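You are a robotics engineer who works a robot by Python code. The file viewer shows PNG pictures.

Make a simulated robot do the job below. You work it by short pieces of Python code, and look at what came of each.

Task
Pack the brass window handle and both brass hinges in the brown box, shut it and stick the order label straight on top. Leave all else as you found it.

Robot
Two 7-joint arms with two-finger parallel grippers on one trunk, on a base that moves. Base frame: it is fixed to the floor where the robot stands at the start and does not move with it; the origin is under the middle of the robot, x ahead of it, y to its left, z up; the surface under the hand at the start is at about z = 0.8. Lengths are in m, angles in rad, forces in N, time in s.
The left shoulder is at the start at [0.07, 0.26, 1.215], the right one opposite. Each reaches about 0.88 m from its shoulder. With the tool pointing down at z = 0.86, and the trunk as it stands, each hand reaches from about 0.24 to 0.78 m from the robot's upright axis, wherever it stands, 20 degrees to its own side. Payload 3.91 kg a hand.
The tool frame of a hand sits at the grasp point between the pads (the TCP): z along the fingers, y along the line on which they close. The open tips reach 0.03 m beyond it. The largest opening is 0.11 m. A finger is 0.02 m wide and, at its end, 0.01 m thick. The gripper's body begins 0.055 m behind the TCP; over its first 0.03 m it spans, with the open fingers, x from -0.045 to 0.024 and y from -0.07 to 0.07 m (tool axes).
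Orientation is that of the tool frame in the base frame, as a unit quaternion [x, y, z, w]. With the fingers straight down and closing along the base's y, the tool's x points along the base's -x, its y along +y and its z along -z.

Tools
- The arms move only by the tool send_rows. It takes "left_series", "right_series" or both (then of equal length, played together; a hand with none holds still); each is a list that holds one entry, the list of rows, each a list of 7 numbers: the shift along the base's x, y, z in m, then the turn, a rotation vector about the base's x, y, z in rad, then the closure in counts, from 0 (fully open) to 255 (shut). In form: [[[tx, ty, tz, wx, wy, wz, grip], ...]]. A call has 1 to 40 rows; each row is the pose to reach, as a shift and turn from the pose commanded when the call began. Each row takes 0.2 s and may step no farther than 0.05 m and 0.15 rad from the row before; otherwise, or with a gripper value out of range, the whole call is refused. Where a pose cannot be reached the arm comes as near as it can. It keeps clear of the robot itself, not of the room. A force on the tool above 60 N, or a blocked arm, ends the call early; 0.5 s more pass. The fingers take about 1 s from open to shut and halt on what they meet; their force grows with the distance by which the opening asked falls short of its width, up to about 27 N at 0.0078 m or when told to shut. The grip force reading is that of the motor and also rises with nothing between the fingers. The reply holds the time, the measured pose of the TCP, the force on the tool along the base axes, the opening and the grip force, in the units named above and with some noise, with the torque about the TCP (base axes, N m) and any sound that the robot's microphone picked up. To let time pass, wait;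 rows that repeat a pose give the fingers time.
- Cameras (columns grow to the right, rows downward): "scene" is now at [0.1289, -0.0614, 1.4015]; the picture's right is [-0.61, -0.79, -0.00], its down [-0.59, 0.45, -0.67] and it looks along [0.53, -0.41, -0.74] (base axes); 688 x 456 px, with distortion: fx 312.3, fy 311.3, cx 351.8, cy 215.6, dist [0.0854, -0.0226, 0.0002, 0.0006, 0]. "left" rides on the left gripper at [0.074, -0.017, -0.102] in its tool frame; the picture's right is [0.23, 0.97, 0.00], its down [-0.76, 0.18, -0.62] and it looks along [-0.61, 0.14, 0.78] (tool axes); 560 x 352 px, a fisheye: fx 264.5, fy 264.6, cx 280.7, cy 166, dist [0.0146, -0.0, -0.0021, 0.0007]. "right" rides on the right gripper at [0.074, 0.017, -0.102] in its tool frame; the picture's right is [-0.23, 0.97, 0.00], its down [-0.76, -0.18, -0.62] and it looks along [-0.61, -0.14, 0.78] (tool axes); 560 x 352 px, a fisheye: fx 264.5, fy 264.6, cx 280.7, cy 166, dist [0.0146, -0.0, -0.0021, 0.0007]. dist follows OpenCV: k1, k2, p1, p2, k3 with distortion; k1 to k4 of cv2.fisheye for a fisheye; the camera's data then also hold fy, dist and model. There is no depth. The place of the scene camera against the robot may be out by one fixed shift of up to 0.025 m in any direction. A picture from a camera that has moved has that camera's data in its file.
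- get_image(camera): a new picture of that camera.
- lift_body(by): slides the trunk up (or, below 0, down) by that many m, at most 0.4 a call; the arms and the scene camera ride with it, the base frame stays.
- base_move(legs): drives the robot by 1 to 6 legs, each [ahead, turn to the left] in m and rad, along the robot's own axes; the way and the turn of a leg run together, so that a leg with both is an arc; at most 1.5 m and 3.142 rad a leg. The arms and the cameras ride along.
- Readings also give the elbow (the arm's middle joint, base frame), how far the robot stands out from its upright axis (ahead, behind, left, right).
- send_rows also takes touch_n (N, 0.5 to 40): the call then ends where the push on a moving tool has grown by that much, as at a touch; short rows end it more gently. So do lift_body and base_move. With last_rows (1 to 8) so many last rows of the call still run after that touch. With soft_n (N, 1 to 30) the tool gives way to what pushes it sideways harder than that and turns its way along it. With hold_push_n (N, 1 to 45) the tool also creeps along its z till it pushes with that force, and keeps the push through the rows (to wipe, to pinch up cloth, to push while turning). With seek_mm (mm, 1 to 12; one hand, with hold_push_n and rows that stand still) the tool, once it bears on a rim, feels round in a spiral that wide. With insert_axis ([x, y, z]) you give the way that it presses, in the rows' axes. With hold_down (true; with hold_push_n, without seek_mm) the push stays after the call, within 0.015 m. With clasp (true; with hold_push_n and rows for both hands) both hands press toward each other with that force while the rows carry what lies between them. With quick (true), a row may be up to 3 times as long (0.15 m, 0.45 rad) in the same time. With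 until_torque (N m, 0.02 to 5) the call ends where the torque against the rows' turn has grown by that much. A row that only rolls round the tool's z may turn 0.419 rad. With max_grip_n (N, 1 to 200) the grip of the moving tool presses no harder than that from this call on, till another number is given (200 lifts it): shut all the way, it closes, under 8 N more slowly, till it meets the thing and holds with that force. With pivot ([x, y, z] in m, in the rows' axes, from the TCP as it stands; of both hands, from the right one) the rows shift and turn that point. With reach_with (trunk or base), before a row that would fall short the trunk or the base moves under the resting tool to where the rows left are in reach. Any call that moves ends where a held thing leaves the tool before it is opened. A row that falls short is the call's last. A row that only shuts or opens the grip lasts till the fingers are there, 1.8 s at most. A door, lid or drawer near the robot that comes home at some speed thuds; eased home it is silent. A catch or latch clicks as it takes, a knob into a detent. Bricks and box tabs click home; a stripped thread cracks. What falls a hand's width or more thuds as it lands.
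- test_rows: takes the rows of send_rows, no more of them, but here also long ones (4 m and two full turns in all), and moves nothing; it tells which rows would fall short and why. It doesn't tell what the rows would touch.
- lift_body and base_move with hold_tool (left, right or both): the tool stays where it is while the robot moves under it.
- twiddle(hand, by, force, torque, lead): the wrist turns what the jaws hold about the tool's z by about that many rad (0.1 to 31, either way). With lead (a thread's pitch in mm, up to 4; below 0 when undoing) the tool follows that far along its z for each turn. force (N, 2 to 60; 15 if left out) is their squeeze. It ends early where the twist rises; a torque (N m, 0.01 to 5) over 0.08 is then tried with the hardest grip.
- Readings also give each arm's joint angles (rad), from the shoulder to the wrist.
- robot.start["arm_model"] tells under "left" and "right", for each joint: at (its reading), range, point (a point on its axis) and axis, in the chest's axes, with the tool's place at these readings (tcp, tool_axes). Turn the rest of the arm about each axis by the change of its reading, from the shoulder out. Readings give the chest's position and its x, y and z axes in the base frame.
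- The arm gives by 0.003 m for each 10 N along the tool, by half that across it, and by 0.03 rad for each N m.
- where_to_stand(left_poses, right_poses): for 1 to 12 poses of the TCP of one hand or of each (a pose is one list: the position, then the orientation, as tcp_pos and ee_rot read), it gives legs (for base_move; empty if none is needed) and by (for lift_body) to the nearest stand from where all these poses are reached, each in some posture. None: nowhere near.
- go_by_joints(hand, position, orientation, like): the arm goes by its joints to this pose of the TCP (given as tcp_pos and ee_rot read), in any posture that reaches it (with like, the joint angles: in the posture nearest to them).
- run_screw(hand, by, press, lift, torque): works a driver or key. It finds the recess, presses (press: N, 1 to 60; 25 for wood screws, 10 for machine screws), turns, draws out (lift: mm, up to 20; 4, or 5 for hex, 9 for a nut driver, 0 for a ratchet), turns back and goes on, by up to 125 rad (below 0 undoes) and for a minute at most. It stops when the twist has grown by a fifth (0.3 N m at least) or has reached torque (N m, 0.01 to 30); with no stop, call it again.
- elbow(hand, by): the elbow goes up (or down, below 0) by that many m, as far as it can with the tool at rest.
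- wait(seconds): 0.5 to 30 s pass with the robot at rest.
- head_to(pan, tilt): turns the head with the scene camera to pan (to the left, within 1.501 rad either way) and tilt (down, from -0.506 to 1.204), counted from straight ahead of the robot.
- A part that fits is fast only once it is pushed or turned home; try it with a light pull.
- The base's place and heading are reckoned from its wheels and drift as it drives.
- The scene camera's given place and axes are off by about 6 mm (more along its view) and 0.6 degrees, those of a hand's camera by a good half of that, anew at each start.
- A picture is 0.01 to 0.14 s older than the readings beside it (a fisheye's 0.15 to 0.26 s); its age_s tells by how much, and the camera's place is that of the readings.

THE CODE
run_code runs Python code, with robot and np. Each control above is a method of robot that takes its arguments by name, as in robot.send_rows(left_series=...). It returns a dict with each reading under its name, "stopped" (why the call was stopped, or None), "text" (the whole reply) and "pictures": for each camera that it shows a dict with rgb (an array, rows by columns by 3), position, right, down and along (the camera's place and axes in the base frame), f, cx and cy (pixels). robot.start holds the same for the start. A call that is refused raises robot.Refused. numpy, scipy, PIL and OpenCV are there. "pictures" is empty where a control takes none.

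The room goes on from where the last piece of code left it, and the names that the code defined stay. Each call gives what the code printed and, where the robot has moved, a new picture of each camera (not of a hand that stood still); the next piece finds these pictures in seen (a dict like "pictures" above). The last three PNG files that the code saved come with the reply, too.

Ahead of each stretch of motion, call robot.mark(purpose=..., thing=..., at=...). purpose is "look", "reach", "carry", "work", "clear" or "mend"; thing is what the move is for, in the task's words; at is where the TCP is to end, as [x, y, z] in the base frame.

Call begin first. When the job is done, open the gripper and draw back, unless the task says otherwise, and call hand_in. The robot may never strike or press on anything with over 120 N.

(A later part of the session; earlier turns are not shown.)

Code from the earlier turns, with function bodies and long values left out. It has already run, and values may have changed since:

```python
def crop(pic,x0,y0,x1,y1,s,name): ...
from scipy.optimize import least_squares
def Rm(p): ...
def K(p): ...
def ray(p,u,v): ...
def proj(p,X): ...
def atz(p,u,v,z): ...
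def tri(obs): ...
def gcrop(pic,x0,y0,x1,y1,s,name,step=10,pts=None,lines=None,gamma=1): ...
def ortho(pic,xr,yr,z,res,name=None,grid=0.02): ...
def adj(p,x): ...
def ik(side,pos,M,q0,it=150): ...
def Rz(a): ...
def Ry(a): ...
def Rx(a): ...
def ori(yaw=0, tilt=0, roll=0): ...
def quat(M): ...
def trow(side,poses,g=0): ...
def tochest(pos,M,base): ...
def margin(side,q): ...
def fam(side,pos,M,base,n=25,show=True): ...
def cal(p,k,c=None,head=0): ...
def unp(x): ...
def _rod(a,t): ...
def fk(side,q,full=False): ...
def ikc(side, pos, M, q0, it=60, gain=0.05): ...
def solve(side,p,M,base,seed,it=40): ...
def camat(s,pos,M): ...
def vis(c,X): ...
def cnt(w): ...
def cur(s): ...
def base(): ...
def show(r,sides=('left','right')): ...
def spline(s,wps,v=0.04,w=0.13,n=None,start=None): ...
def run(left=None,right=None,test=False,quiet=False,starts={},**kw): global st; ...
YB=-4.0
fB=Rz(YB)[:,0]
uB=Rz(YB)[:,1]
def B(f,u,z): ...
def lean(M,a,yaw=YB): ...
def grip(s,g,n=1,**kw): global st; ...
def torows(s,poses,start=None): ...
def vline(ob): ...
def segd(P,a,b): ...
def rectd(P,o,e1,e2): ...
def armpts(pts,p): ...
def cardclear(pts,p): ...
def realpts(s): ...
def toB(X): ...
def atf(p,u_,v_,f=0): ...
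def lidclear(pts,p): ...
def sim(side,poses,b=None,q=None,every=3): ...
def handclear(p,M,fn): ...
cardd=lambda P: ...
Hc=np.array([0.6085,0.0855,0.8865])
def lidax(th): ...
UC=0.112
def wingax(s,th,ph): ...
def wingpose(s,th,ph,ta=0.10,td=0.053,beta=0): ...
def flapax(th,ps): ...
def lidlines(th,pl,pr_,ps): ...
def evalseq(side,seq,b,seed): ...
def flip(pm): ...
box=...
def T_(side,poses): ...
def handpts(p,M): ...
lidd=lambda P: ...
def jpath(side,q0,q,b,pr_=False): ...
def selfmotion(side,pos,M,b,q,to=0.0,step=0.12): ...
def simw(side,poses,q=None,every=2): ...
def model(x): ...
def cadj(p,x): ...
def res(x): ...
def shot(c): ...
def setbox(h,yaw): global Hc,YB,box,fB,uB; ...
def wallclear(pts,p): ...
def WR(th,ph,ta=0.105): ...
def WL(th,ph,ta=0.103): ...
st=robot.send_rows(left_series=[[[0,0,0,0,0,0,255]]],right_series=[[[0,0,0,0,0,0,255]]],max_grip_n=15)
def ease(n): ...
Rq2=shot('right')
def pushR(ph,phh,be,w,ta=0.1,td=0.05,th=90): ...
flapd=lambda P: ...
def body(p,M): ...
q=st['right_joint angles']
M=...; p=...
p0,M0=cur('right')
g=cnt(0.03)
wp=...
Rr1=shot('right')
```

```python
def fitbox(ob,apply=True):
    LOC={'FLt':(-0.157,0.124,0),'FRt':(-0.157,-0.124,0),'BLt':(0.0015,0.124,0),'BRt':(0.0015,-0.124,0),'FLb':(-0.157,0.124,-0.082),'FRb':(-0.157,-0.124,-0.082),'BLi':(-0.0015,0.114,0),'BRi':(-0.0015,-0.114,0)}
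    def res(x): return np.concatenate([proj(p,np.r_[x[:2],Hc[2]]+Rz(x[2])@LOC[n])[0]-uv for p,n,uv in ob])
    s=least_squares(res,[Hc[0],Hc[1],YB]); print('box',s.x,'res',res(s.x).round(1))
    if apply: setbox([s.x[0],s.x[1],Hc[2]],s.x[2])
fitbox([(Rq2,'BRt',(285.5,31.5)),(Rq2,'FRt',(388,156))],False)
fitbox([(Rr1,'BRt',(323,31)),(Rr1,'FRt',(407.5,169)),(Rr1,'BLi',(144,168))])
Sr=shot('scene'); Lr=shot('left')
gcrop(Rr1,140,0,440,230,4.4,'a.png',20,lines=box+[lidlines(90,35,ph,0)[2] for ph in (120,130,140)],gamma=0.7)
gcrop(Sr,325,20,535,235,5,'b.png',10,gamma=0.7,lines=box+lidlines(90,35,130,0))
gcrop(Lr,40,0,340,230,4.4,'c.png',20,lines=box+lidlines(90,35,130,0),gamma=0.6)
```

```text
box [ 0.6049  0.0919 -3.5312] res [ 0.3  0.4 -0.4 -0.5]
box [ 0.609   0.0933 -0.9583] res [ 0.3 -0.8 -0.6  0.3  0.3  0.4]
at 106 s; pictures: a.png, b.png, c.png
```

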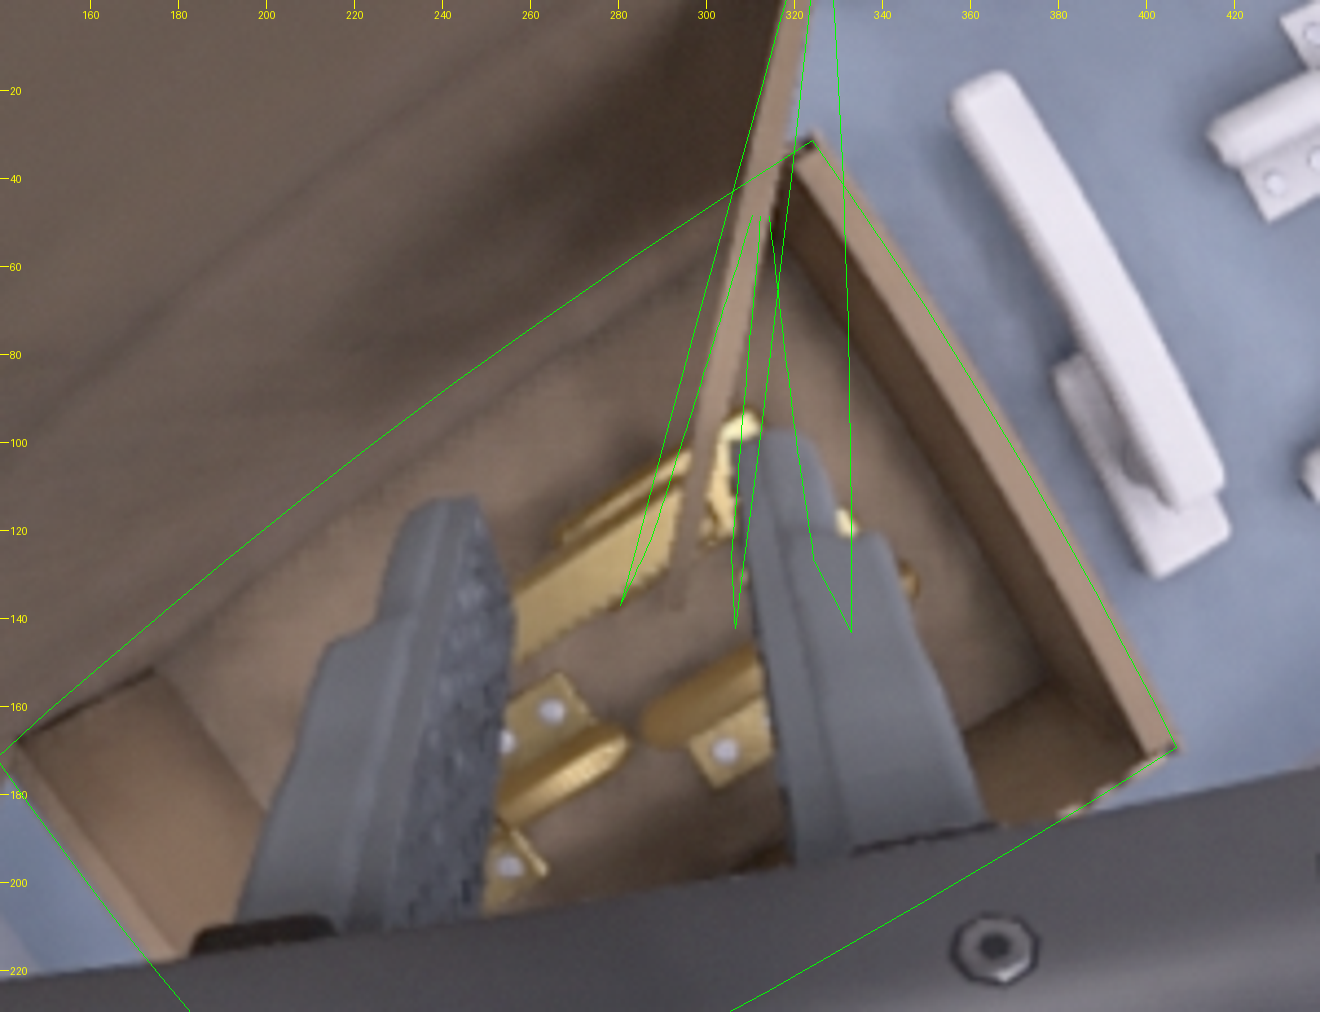

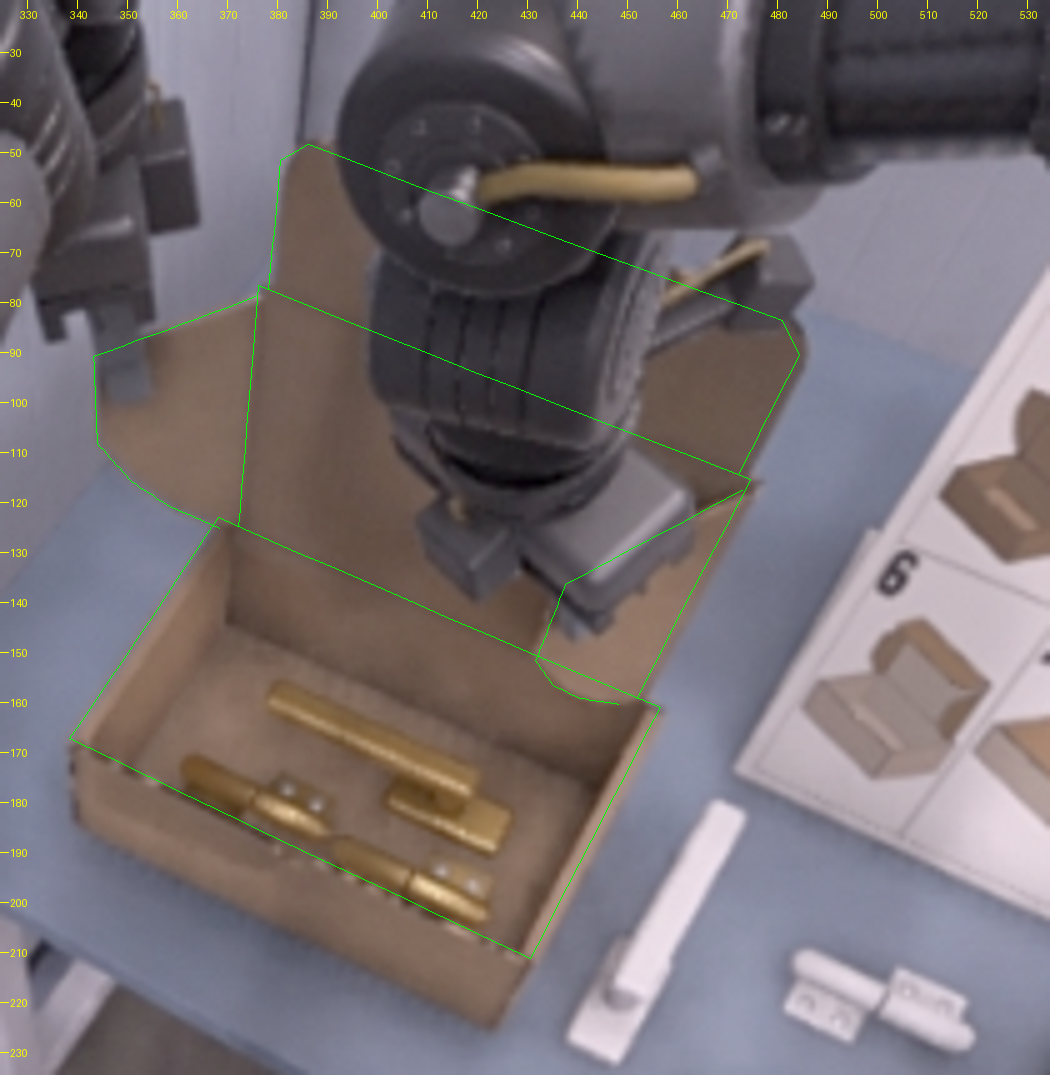

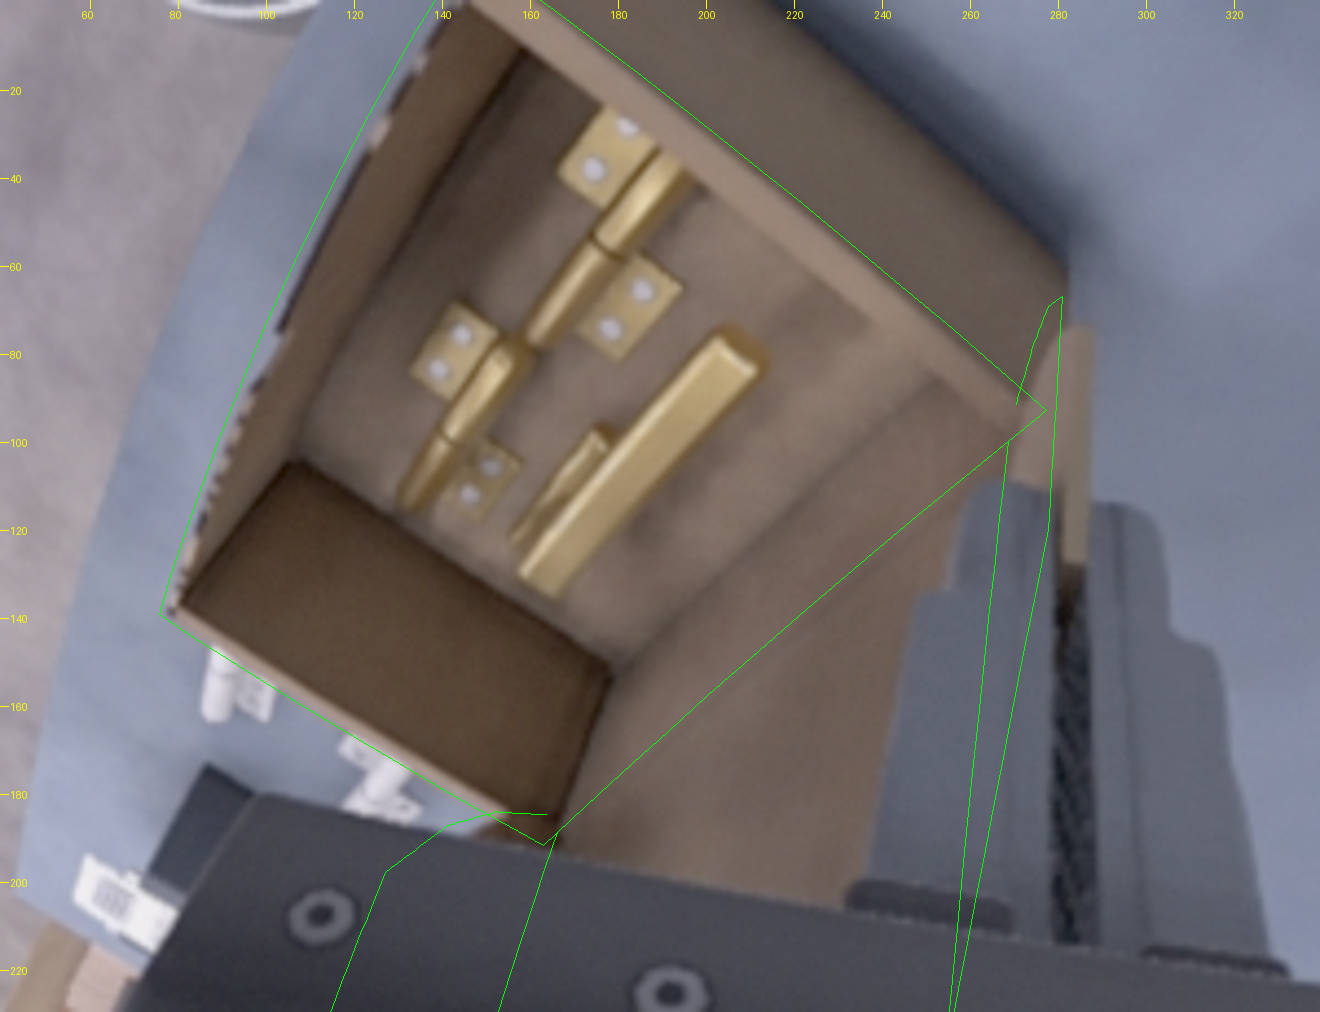

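```python
q=st['right_joint angles']
for phh in (118,123,128):
  for be in (22,28):
        w=0.012
        p,M,ys=pushR(147,phh,be,w,ta=0.106); inner=np.array([[x,-ys*(w/2+t),z] for x in (-0.01,0.01) for t,z in ((0.01,0.03),(0.02,0.0))])@M.T+p
        qq,e,m,pts=solve('right',p,M,base(),q,15)
        cam=np.array([[x,y,z] for x in (0.055,0.095) for y in (-0.003,0.037) for z in (-0.08,-0.12)])@M.T+p
        print(phh,be,w,'body %.3f inner %.3f e %.3f m %.2f'%(flapd(body(p,M)).min(),flapd(inner).min(),e,m),'cam',toB(cam.mean(0)).round(3),'low %.3f'%(cam[:,2].min()-Hc[2]),T_('right',[(p,M)])[:90])
p,M=cur('right'); cam=np.array([[x,y,z] for x in (0.055,0.095) for y in (-0.003,0.037) for z in (-0.08,-0.12)])@M.T+p; print(toB(cam.mean(0)),cam[:,2].min()-Hc[2],flapd(body(p,M)).min())
gcrop(Sr,440,50,510,130,12,'a.png',10,gamma=0.6)
```

```text
118 22 0.012 body 0.009 inner 0.018 e 0.000 m 0.22 cam [-0.023 -0.086  0.251] low 0.225 every row is in reach
118 28 0.012 body 0.017 inner 0.018 e 0.000 m 0.18 cam [-0.037 -0.079  0.251] low 0.224 every row is in reach
123 22 0.012 body 0.003 inner 0.017 e 0.000 m 0.20 cam [-0.025 -0.086  0.251] low 0.225 every row is in reach
123 28 0.012 body 0.010 inner 0.017 e 0.000 m 0.15 cam [-0.038 -0.078  0.251] low 0.224 every row is in reach
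128 22 0.012 body -0.003 inner 0.015 e 0.000 m 0.18 cam [-0.026 -0.087  0.251] low 0.225 every row is in reach
128 28 0.012 body 0.003 inner 0.015 e 0.000 m 0.13 cam [-0.038 -0.077  0.251] low 0.224 every row is in reach
[-0.0292 -0.0805  0.2498] 0.22375900332279053 0.023917543178200038
at 106 s; pictures: scene, a.png
```

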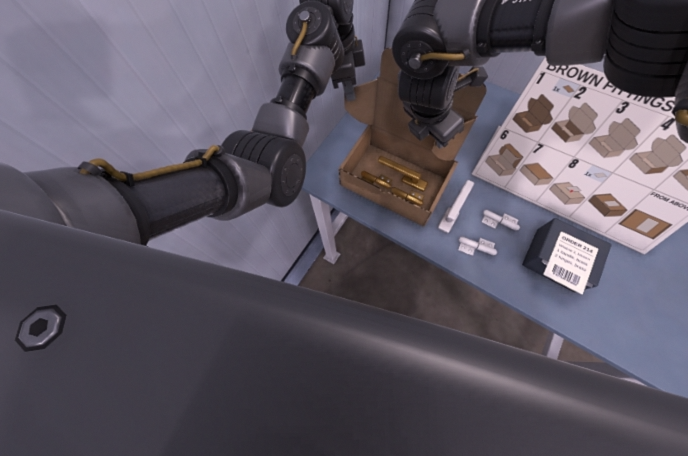

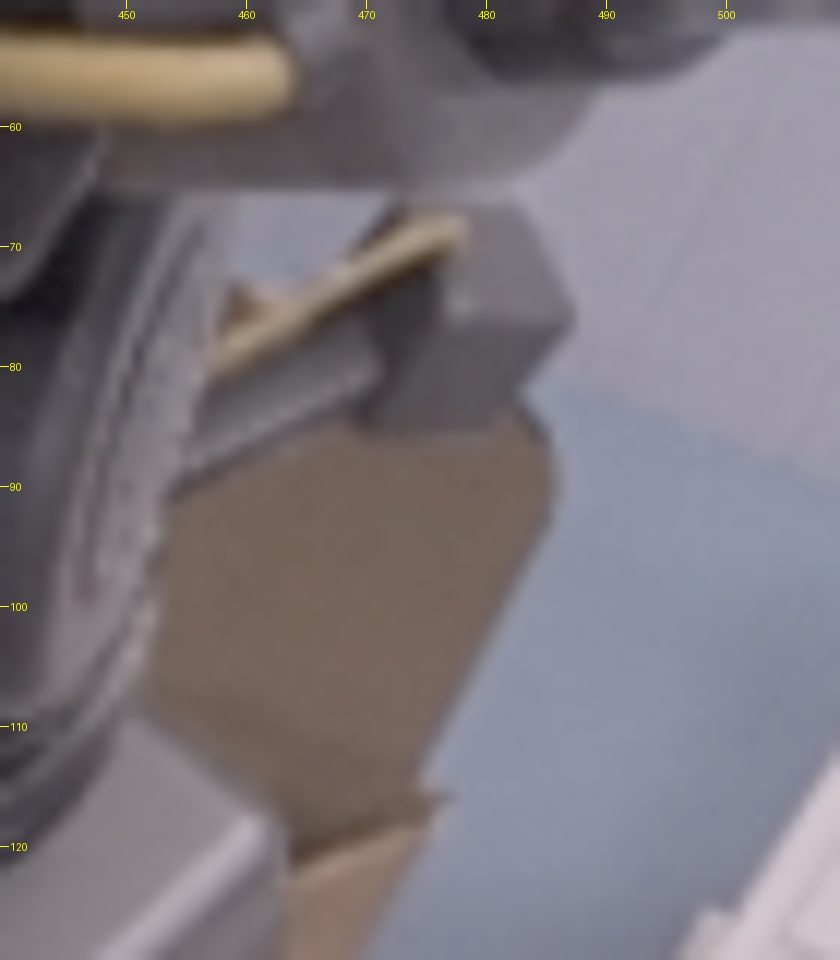

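```python
wp=[(*pushR(ph,phh,be,w,ta=0.106)[:2],cnt(w)) for ph,phh,be,w in ((135,111,23,0.022),(137,115,25,0.014),(141,120,27,0.012),(145,124,28,0.012),(147,125,28,0.012),(147,125,28,0.012),(147,125,28,0.012))]
robot.mark(purpose="work",thing="right side flap of the brown box's lid",at=wp[-1][0].tolist())
run(right=wp)
Rs=shot('right'); gcrop(Rs,140,0,440,230,4.4,'a.png',20,lines=box+[lidlines(90,35,ph,0)[2] for ph in (135,145,155)],gamma=0.7)
```

```text
t 107.3 stopped: None
right pos [0.5646, 0.0411, 1.0113] rot [0.924, -0.299, 0.228, 0.076] F [-0.4, -1.2, 0.0] M [-0.04, -0.02, -0.03] w 0.0121 g 0.8 
   q [1.454, -0.237, -2.091, 1.011, -1.368, -0.246, 0.616] elbow [0.4329, -0.086, 1.3521]
base [-0.0216, -0.046, 0.231] chest [-0.0176, -0.0452, 1.4112]
>> left_mean force: [0.82, 2.25, 2.91]
>> right_mean force: [-0.38, -1.58, 0.2]
>> right joints allow a turn about the tool's z of: [2.443, -3.84]
at 107 s; pictures: scene, right, a.png
```

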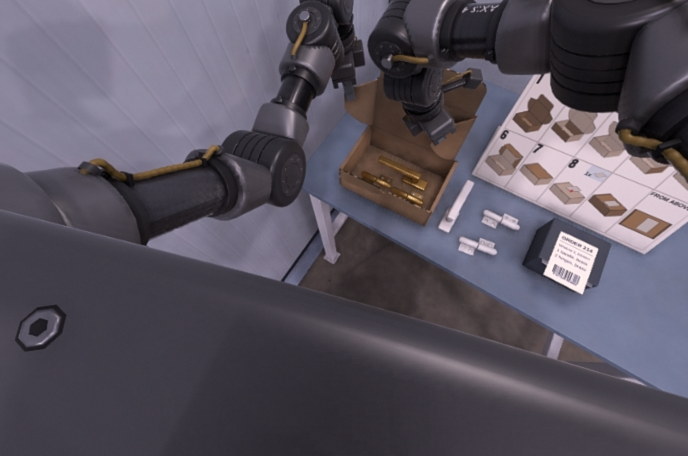

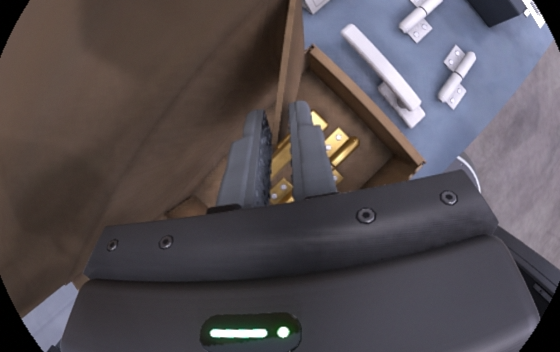

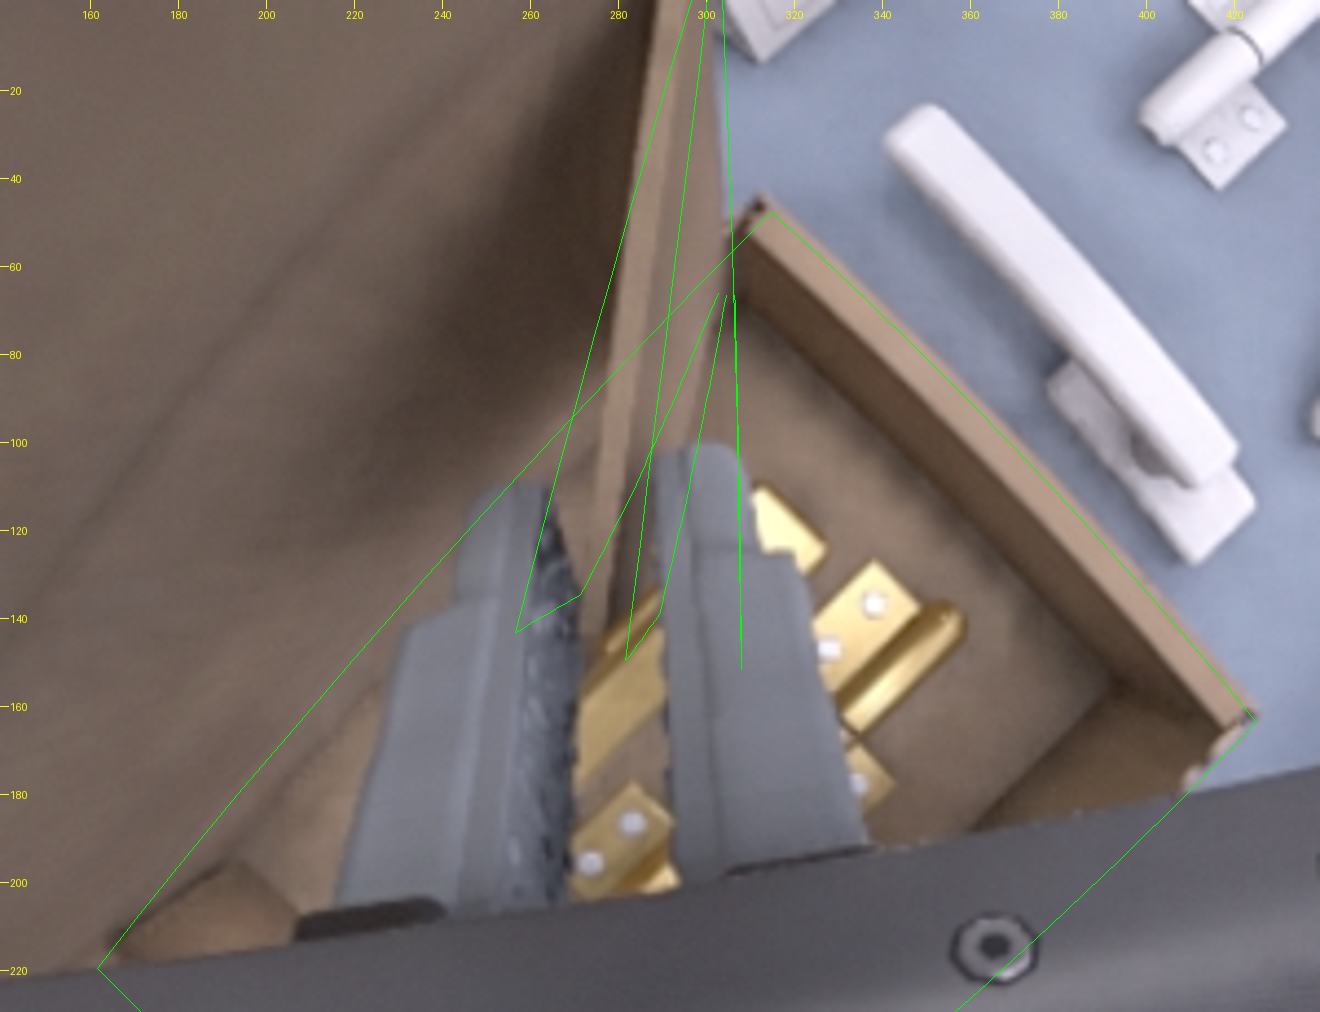

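```python
wp=[(*pushR(ph,phh,be,w,ta=0.106,td=td)[:2],cnt(w)) for ph,phh,be,w,td in ((141,120,27,0.022,0.05),(128,114,25,0.035,0.05),(113,108,23,0.045,0.049),(98,102,21,0.05,0.048),(84,96,20,0.05,0.047),(72,92,20,0.05,0.046),(68,90,20,0.05,0.046))]
robot.mark(purpose="clear",thing="right side flap of the brown box's lid",at=wp[-1][0].tolist())
run(right=wp)
Rt=shot('right'); gcrop(Rt,140,0,440,230,4.4,'a.png',20,lines=box+[lidlines(90,35,ph,0)[2] for ph in (70,80,90,100)],gamma=0.7)
```

```text
t 109.2 stopped: None
right pos [0.5462, -0.0093, 1.0119] rot [0.985, -0.008, 0.175, 0.0] F [0.0, 0.1, 0.0] M [-0.01, 0.01, 0.0] w 0.0508 g 0.3 
   q [1.559, 0.094, -2.128, 1.576, -1.068, -0.361, 0.169] elbow [0.4804, -0.2046, 1.3945]
base [-0.0216, -0.046, 0.231] chest [-0.0173, -0.0456, 1.4139]
>> right joints allow a turn about the tool's z of: [2.967, -3.316]
at 109 s; pictures: scene, right, a.png
```

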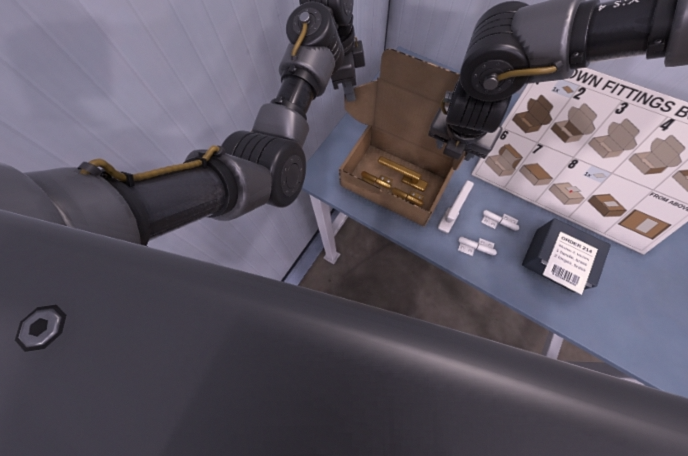

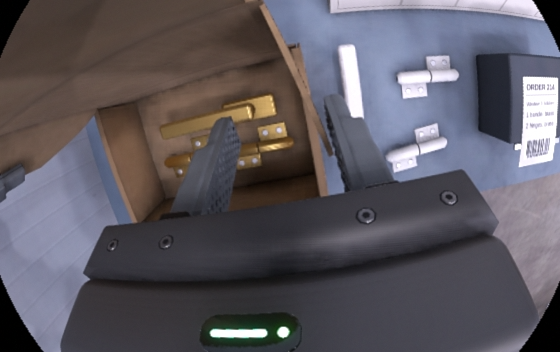

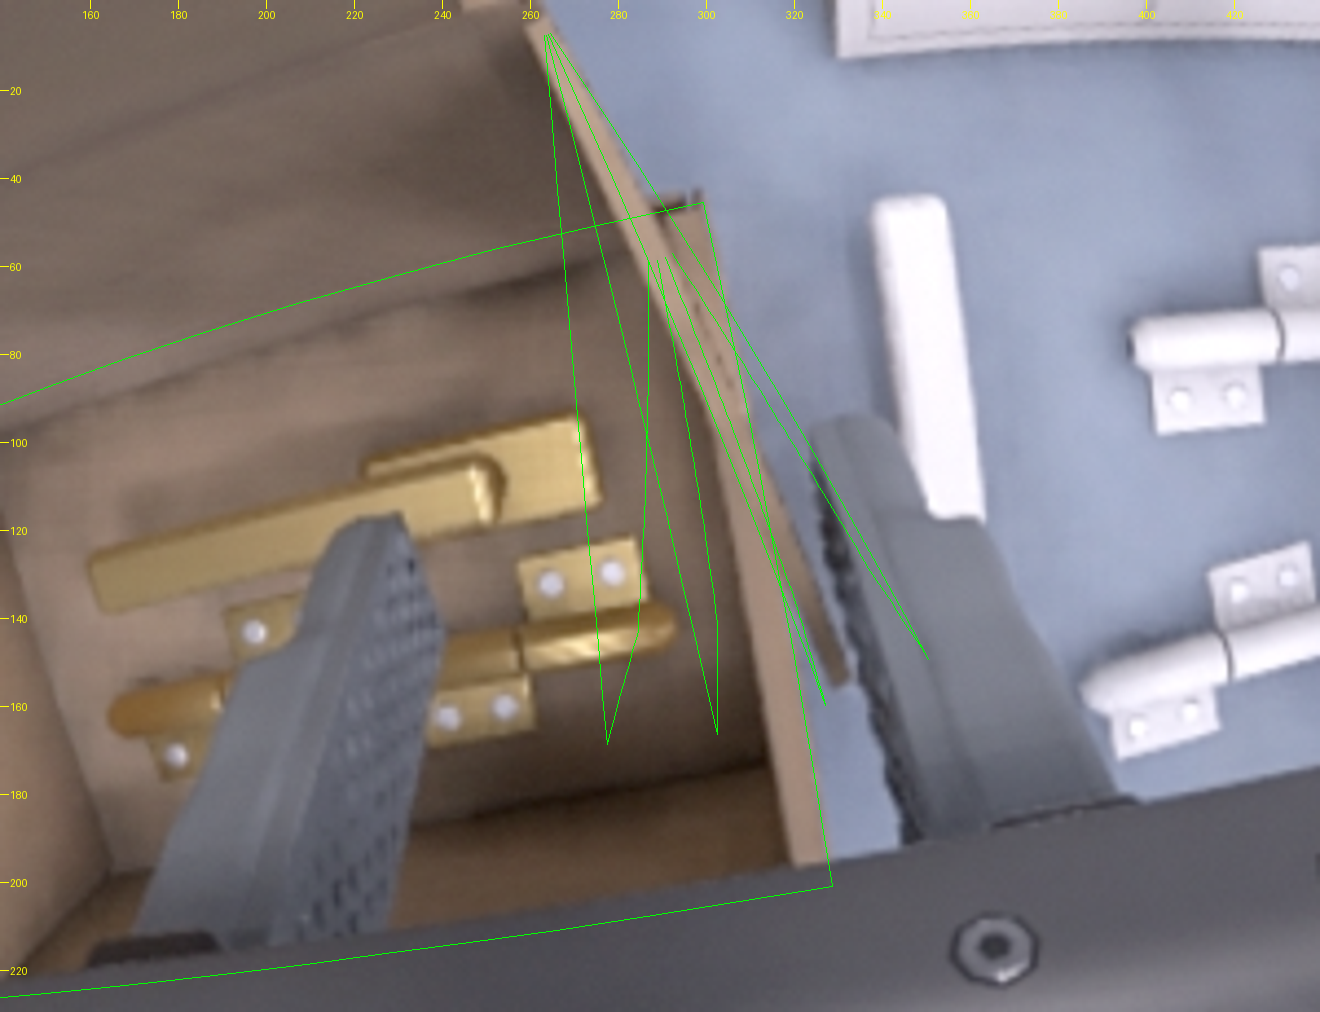

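```python
Lt=shot('left'); St=shot('scene')
gcrop(Lt,60,0,320,200,5,'a.png',10,gamma=0.6)
gcrop(Rt,80,20,360,240,4.6,'b.png',10,gamma=0.7)
p,M=cur('left'); tip=p+0.03*M[:,2]; print('left tip',toB(tip))
```

```text
left tip [-0.0277  0.1583  0.1031]
at 109 s; pictures: a.png, b.png
```

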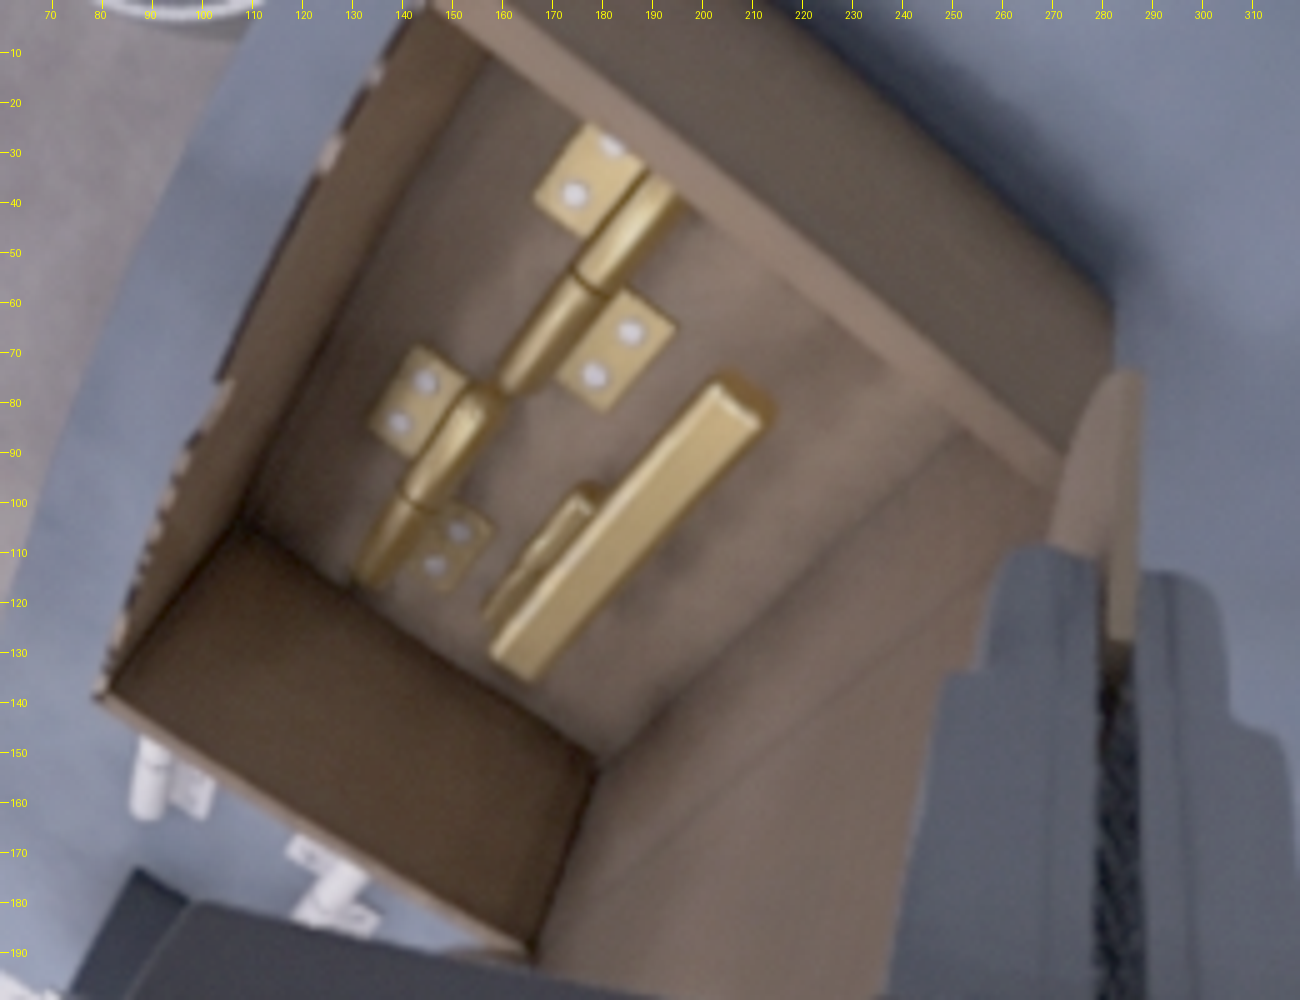

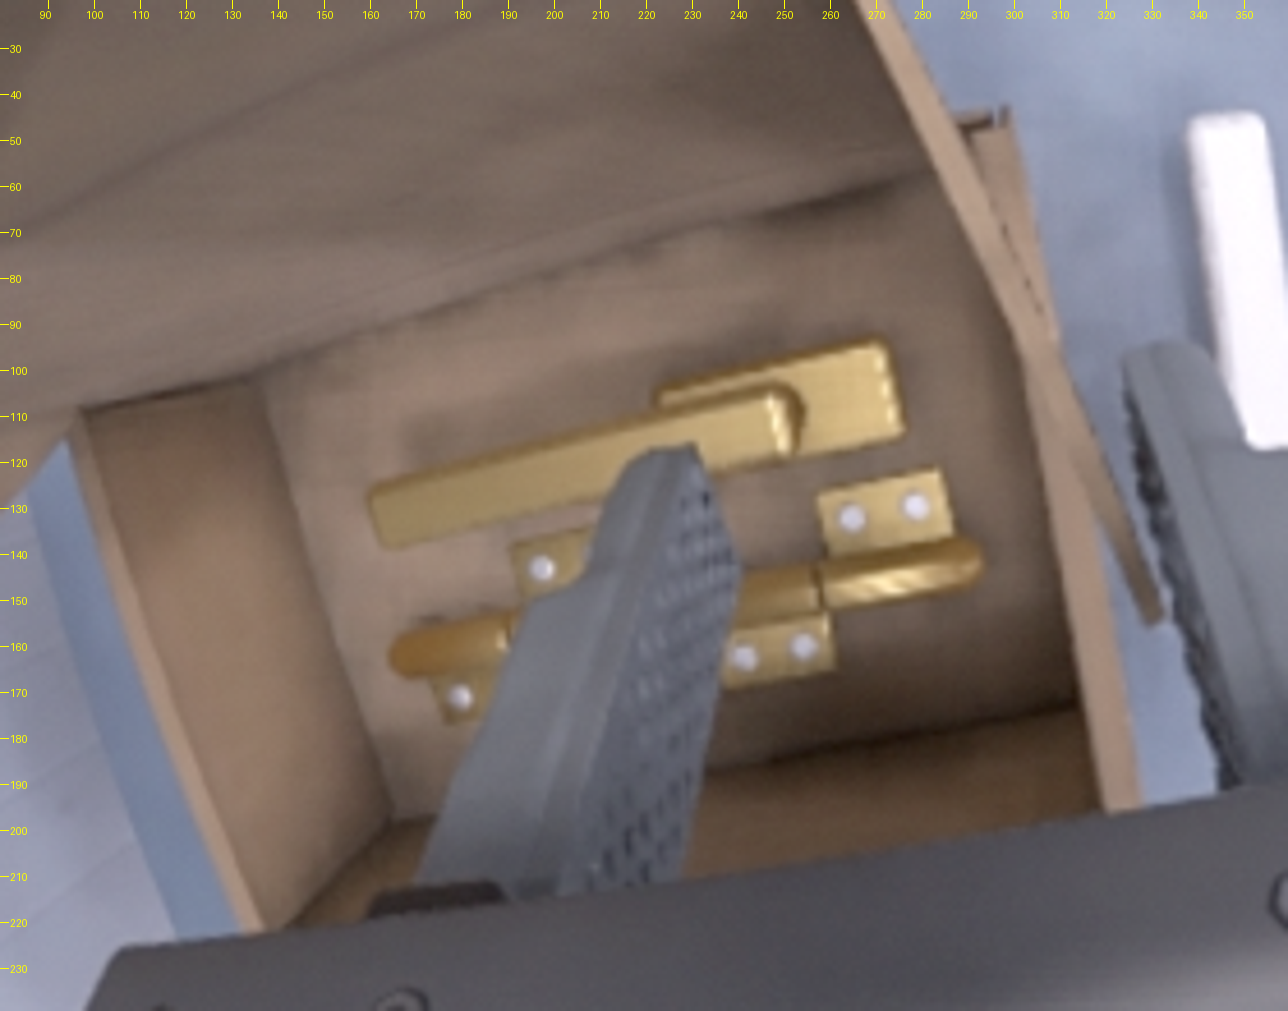

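```python
z=Hc[2]
print('R: right wall inner',toB(atz(Rt,320,196,z)),toB(atz(Rt,291,49,z)),'outer',toB(atz(Rt,327.5,194,z)),toB(atz(Rt,299,43,z)))
print('R: left wall inner',toB(atz(Rt,138,222,z)),toB(atz(Rt,98,109,z)),'outer',toB(atz(Rt,132.5,222,z)))
print('L: left wall inner',toB(atz(Lt,146,2,z)),toB(atz(Lt,269,99,z)),'outer',toB(atz(Lt,158,0,z)),toB(atz(Lt,272,91,z)))
print('L: right wall',toB(atz(Lt,78,139,z)),toB(atz(Lt,81,137,z)),toB(atz(Lt,166,189,z)),'front',toB(atz(Lt,141,2,z)))
```

```text
R: right wall inner [-0.1497 -0.1159  0.    ] [-0.0016 -0.1158  0.    ] outer [-0.1489 -0.1239  0.    ] [ 0.0025 -0.1241  0.    ]
R: left wall inner [-0.1506  0.1148  0.    ] [-0.0006  0.115   0.    ] outer [-0.1498  0.1243  0.    ]
L: left wall inner [-0.1496  0.1124  0.    ] [-0.0006  0.1123  0.    ] outer [-0.1412  0.1208  0.    ] [-0.0051  0.1211  0.    ]
L: right wall [-0.1541 -0.1204  0.    ] [-0.1505 -0.1117  0.    ] [-0.0004 -0.1136  0.    ] front [-0.1537  0.1096  0.    ]
at 109 s; pictures: none, as the robot has not moved
```

```python
UC=0.1115
def WL2(th,ph,be,ta,td): return wingpose(1,th,ph,ta=ta,td=td,beta=be)
t=ease(13)
plA=[(*WL2(90,33+63*s,10+35*s**1.3,0.103-0.008*s,0.055+0.003*s),cnt(0.007)) for s in t]
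gR=cnt(0.009)
prA=[(*pushR(ph,phh,be,w,ta=0.106,td=0.047)[:2],cnt(w)) for ph,phh,be,w in ((76,90,19,0.04),(83,91,18,0.028),(89,93,17,0.018),(94,94,16,0.011),(96,95,15,0.009))]
prA+=[prA[-1]]*(len(plA)-len(prA))
ths=[90-38*s for s in ease(9)]
plB=[(*WL2(th,96,45,0.095,0.058),255) for th in ths]
prB=[(*pushR(96,95,15-12*(90-th)/38,0.009,ta=0.106+0.004*(90-th)/38,td=0.047,th=th)[:2],gR) for th in ths]
print(robot.test_rows(left_series=[torows('left',plA+plB)],right_series=[torows('right',prA+prB)])['text'])
simw('left',plA+plB,every=3)
sim('right',prA[:5]+prB,every=2)
```

```text
left hand would fall short: row 7, 8, 9, 10, 11, 12, 13, 14, 15, 16, 17, 18, 19, 20, 21, 22 (row 7: the arm would meet the robot's body; short by 0.004 m and 0.052 rad; another posture of the arm reaches the last pose; with reach_with the robot looks for a place from which the rows are in reach)
0 [0.576 0.255 1.015] e 0.000 m 0.22 [ 0.68 -0.17  0.03  1.18  0.09 -1.79 -1.21] elb [0.26 0.22 1.14] wall arm 0.071 hand -0.000 lid 0.002 0.034
3 [0.56  0.246 1.012] e 0.000 m 0.20 [ 0.56 -0.2   0.04  1.37  0.23 -1.74 -1.08] elb [0.23 0.2  1.12] wall arm 0.074 hand 0.017 lid 0.018 0.049
6 [0.546 0.232 1.008] e 0.000 m 0.15 [ 0.43 -0.25  0.02  1.55  0.36 -1.6  -0.95] elb [0.19 0.17 1.09] wall arm 0.091 hand 0.053 lid 0.033 0.068
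9 [0.536 0.213 1.003] e 0.000 m 0.10 [ 0.27 -0.3  -0.05  1.69  0.42 -1.34 -0.75] elb [0.14 0.14 1.07] wall arm 0.125 hand 0.085 lid 0.046 0.088
12 [0.532 0.198 0.999] e 0.000 m 0.21 [ 0.19 -0.19 -0.3   1.72  0.51 -1.11 -0.41] elb [0.11 0.17 1.06] wall arm 0.125 hand 0.108 lid 0.048 0.101
15 [0.509 0.198 0.98 ] e 0.000 m 0.32 [ 0.04 -0.09 -0.32  1.75  0.25 -0.8  -0.13] elb [0.04 0.19 1.04] wall arm 0.125 hand 0.108 lid 0.068 0.137
18 [0.487 0.199 0.95 ] e 0.000 m 0.42 [-0.06  0.02 -0.39  1.64  0.23 -0.32  0.04] elb [-0.    0.22  1.03] wall arm 0.125 hand 0.108 lid 0.089 0.169
21 [0.477 0.199 0.926] e 0.000 m 0.45 [-0.06  0.05 -0.44  1.47  0.26  0.04  0.12] elb [-0.01  0.23  1.03] wall arm 0.120 hand 0.108 lid 0.100 0.183
0 [ 0.543 -0.01   1.014] e 0.000 m 0.38 [ 1.55  0.1  -2.11  1.58 -1.08 -0.35  0.17] elb [ 0.48 -0.21  1.39] card 0.233 lid 0.050
2 [ 0.542 -0.009  1.015] e 0.000 m 0.36 [ 1.55  0.09 -2.1   1.55 -1.1  -0.3   0.2 ] elb [ 0.48 -0.2   1.39] card 0.232 lid 0.048
4 [ 0.543 -0.008  1.015] e 0.000 m 0.36 [ 1.55  0.09 -2.09  1.51 -1.1  -0.25  0.21] elb [ 0.48 -0.2   1.39] card 0.230 lid 0.043
6 [ 0.528 -0.007  1.008] e 0.000 m 0.35 [ 1.54  0.06 -2.12  1.6  -1.12 -0.39  0.32] elb [ 0.48 -0.19  1.39] card 0.244 lid 0.067
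8 [ 0.508 -0.007  0.994] e 0.000 m 0.29 [ 1.5   0.01 -2.16  1.67 -1.17 -0.56  0.48] elb [ 0.47 -0.18  1.37] card 0.260 lid 0.097
10 [ 0.491 -0.007  0.978] e 0.000 m 0.21 [ 1.45 -0.07 -2.23  1.7  -1.25 -0.72  0.65] elb [ 0.46 -0.15  1.35] card 0.271 lid 0.124
12 [ 0.478 -0.007  0.961] e 0.000 m 0.12 [ 1.38 -0.15 -2.3   1.67 -1.35 -0.83  0.82] elb [ 0.44 -0.12  1.32] card 0.277 lid 0.145
13 [ 0.476 -0.007  0.957] e 0.000 m 0.10 [ 1.37 -0.17 -2.32  1.66 -1.37 -0.85  0.86] elb [ 0.44 -0.12  1.32] card 0.278 lid 0.149
at 109 s; pictures: scene
```

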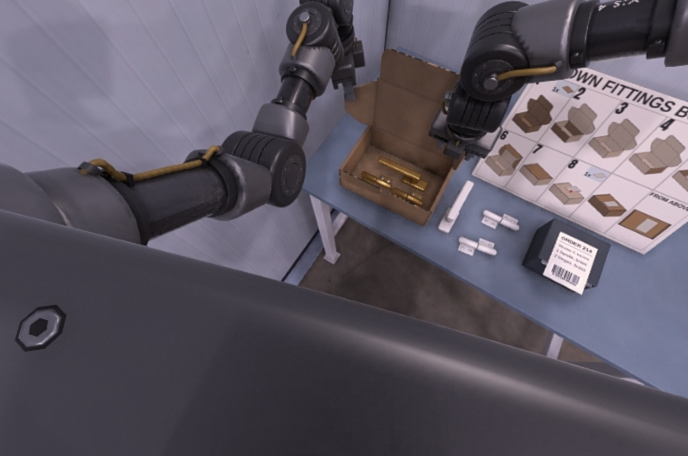

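```python
def tl(pl): return robot.test_rows(left_series=[torows('left',pl)])['text'][:170]
for name,keys in dict(late=[(33,10),(60,10),(80,15),(96,28),(96,45)],late2=[(33,10),(60,3),(80,8),(96,20),(96,45)],lag=[(33,10),(70,14),(96,20),(96,32)],small=[(33,10),(60,10),(96,10)]).items():
    k=np.array(keys,float); S=np.r_[0,np.cumsum(np.linalg.norm(np.diff(k,axis=0),axis=1))]; ss=np.linspace(0,S[-1],13)[1:]
    pl=[(*WL2(90,np.interp(s,S,k[:,0]),np.interp(s,S,k[:,1]),0.103-0.008*s/S[-1],0.056),0) for s in ss]+[(*WL2(th,96,k[-1,1],0.095,0.056),255) for th in ths]
    print(name,tl(pl))
o=selfmotion('left',*cur('left'),base(),st['left_joint angles']); print(st['left_joint angles'],st['left_elbow'],len(o))
print(st['stands out'])
```

```text
late every row is in reach
late2 left hand would fall short: row 11 (row 11: the arm would meet the robot's body; short by 0.004 m and 0.122 rad; another posture of the arm reaches the last pose; with re
lag every row is in reach
small left hand would fall short: row 12, 13 (row 12: the arm would meet the robot's body; short by 0.009 m and 0.14 rad; another posture of the arm reaches the last pose; with
[0.7, -0.164, 0.035, 1.154, 0.068, -1.785, -1.232] [0.2579, 0.2245, 1.1474] 4
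[0.708, 0.284, 0.326, 0.34]
at 109 s; pictures: scene
```

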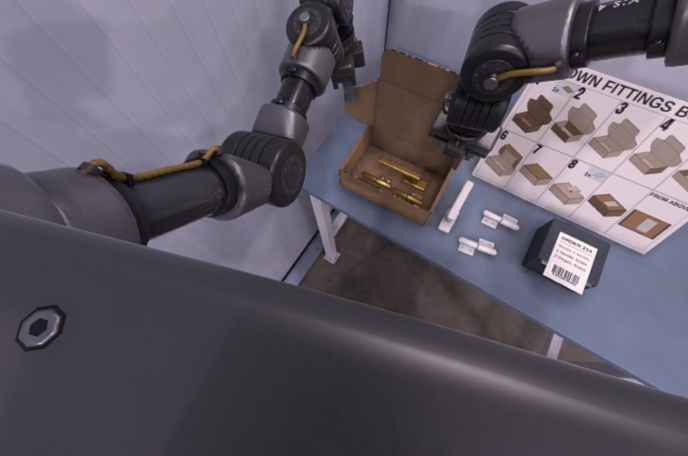

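```python
k=np.array([(33,10),(60,10),(80,15),(96,28),(96,45)],float); S=np.r_[0,np.cumsum(np.linalg.norm(np.diff(k,axis=0),axis=1))]; ss=ease(14)*S[-1]
plA=[(*WL2(90,np.interp(s,S,k[:,0]),np.interp(s,S,k[:,1]),0.103-0.008*s/S[-1],0.056),cnt(0.007)) for s in ss]
plA=[(*cur('left'),cnt(0.007))]+plA
prA=prA[:5]+[prA[4]]*(len(plA)-5)
plB=[(*WL2(th,96,45,0.095,0.056),255) for th in ths]
tx=robot.test_rows(left_series=[torows('left',plA+plB)],right_series=[torows('right',prA+prB)])['text']; print(tx)
if 'every row' in tx:
    robot.mark(purpose="work",thing="side flaps of the brown box's lid",at=plA[-1][0].tolist())
    run(left=plA,right=prA)
    print(wallclear(realpts('left'),cur('left')[0]))
    Lu=shot('left');Ru=shot('right');Su=shot('scene')
    gcrop(Lu,100,0,460,240,3.6,'a.png',20,lines=box+lidlines(90,96,96,0),gamma=0.6)
    gcrop(Ru,80,0,400,240,4,'b.png',20,lines=box+lidlines(90,96,96,0),gamma=0.7)
    gcrop(Su,325,20,535,235,5,'c.png',10,gamma=0.7,lines=box+lidlines(90,96,96,0))
```

```text
every row is in reach
t 112.9 stopped: None
left pos [0.5332, 0.1959, 0.9989] rot [-0.041, 0.924, 0.016, 0.379] F [0.6, 0.3, 0.3] M [0.0, -0.03, -0.05] w 0.0073 g 0.3 
   q [0.206, -0.122, -0.368, 1.716, 0.483, -1.14, -0.297] elbow [0.1062, 0.1907, 1.0496]
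right pos [0.5443, -0.0099, 1.0167] rot [0.99, -0.054, 0.13, 0.008] F [0.0, -1.1, 0.4] M [-0.05, -0.01, 0.0] w 0.0088 g 0.4 
   q [1.555, 0.093, -2.087, 1.518, -1.107, -0.244, 0.208] elbow [0.4831, -0.2048, 1.3959]
base [-0.0216, -0.046, 0.231] chest [-0.0172, -0.0454, 1.4139]
>> left joints allow a turn about the tool's z of: [5.934, 0.0]
>> right joints allow a turn about the tool's z of: [2.967, -3.316]
0.1246147452943866
at 113 s; pictures: scene, right, left, a.png, b.png, c.png
```

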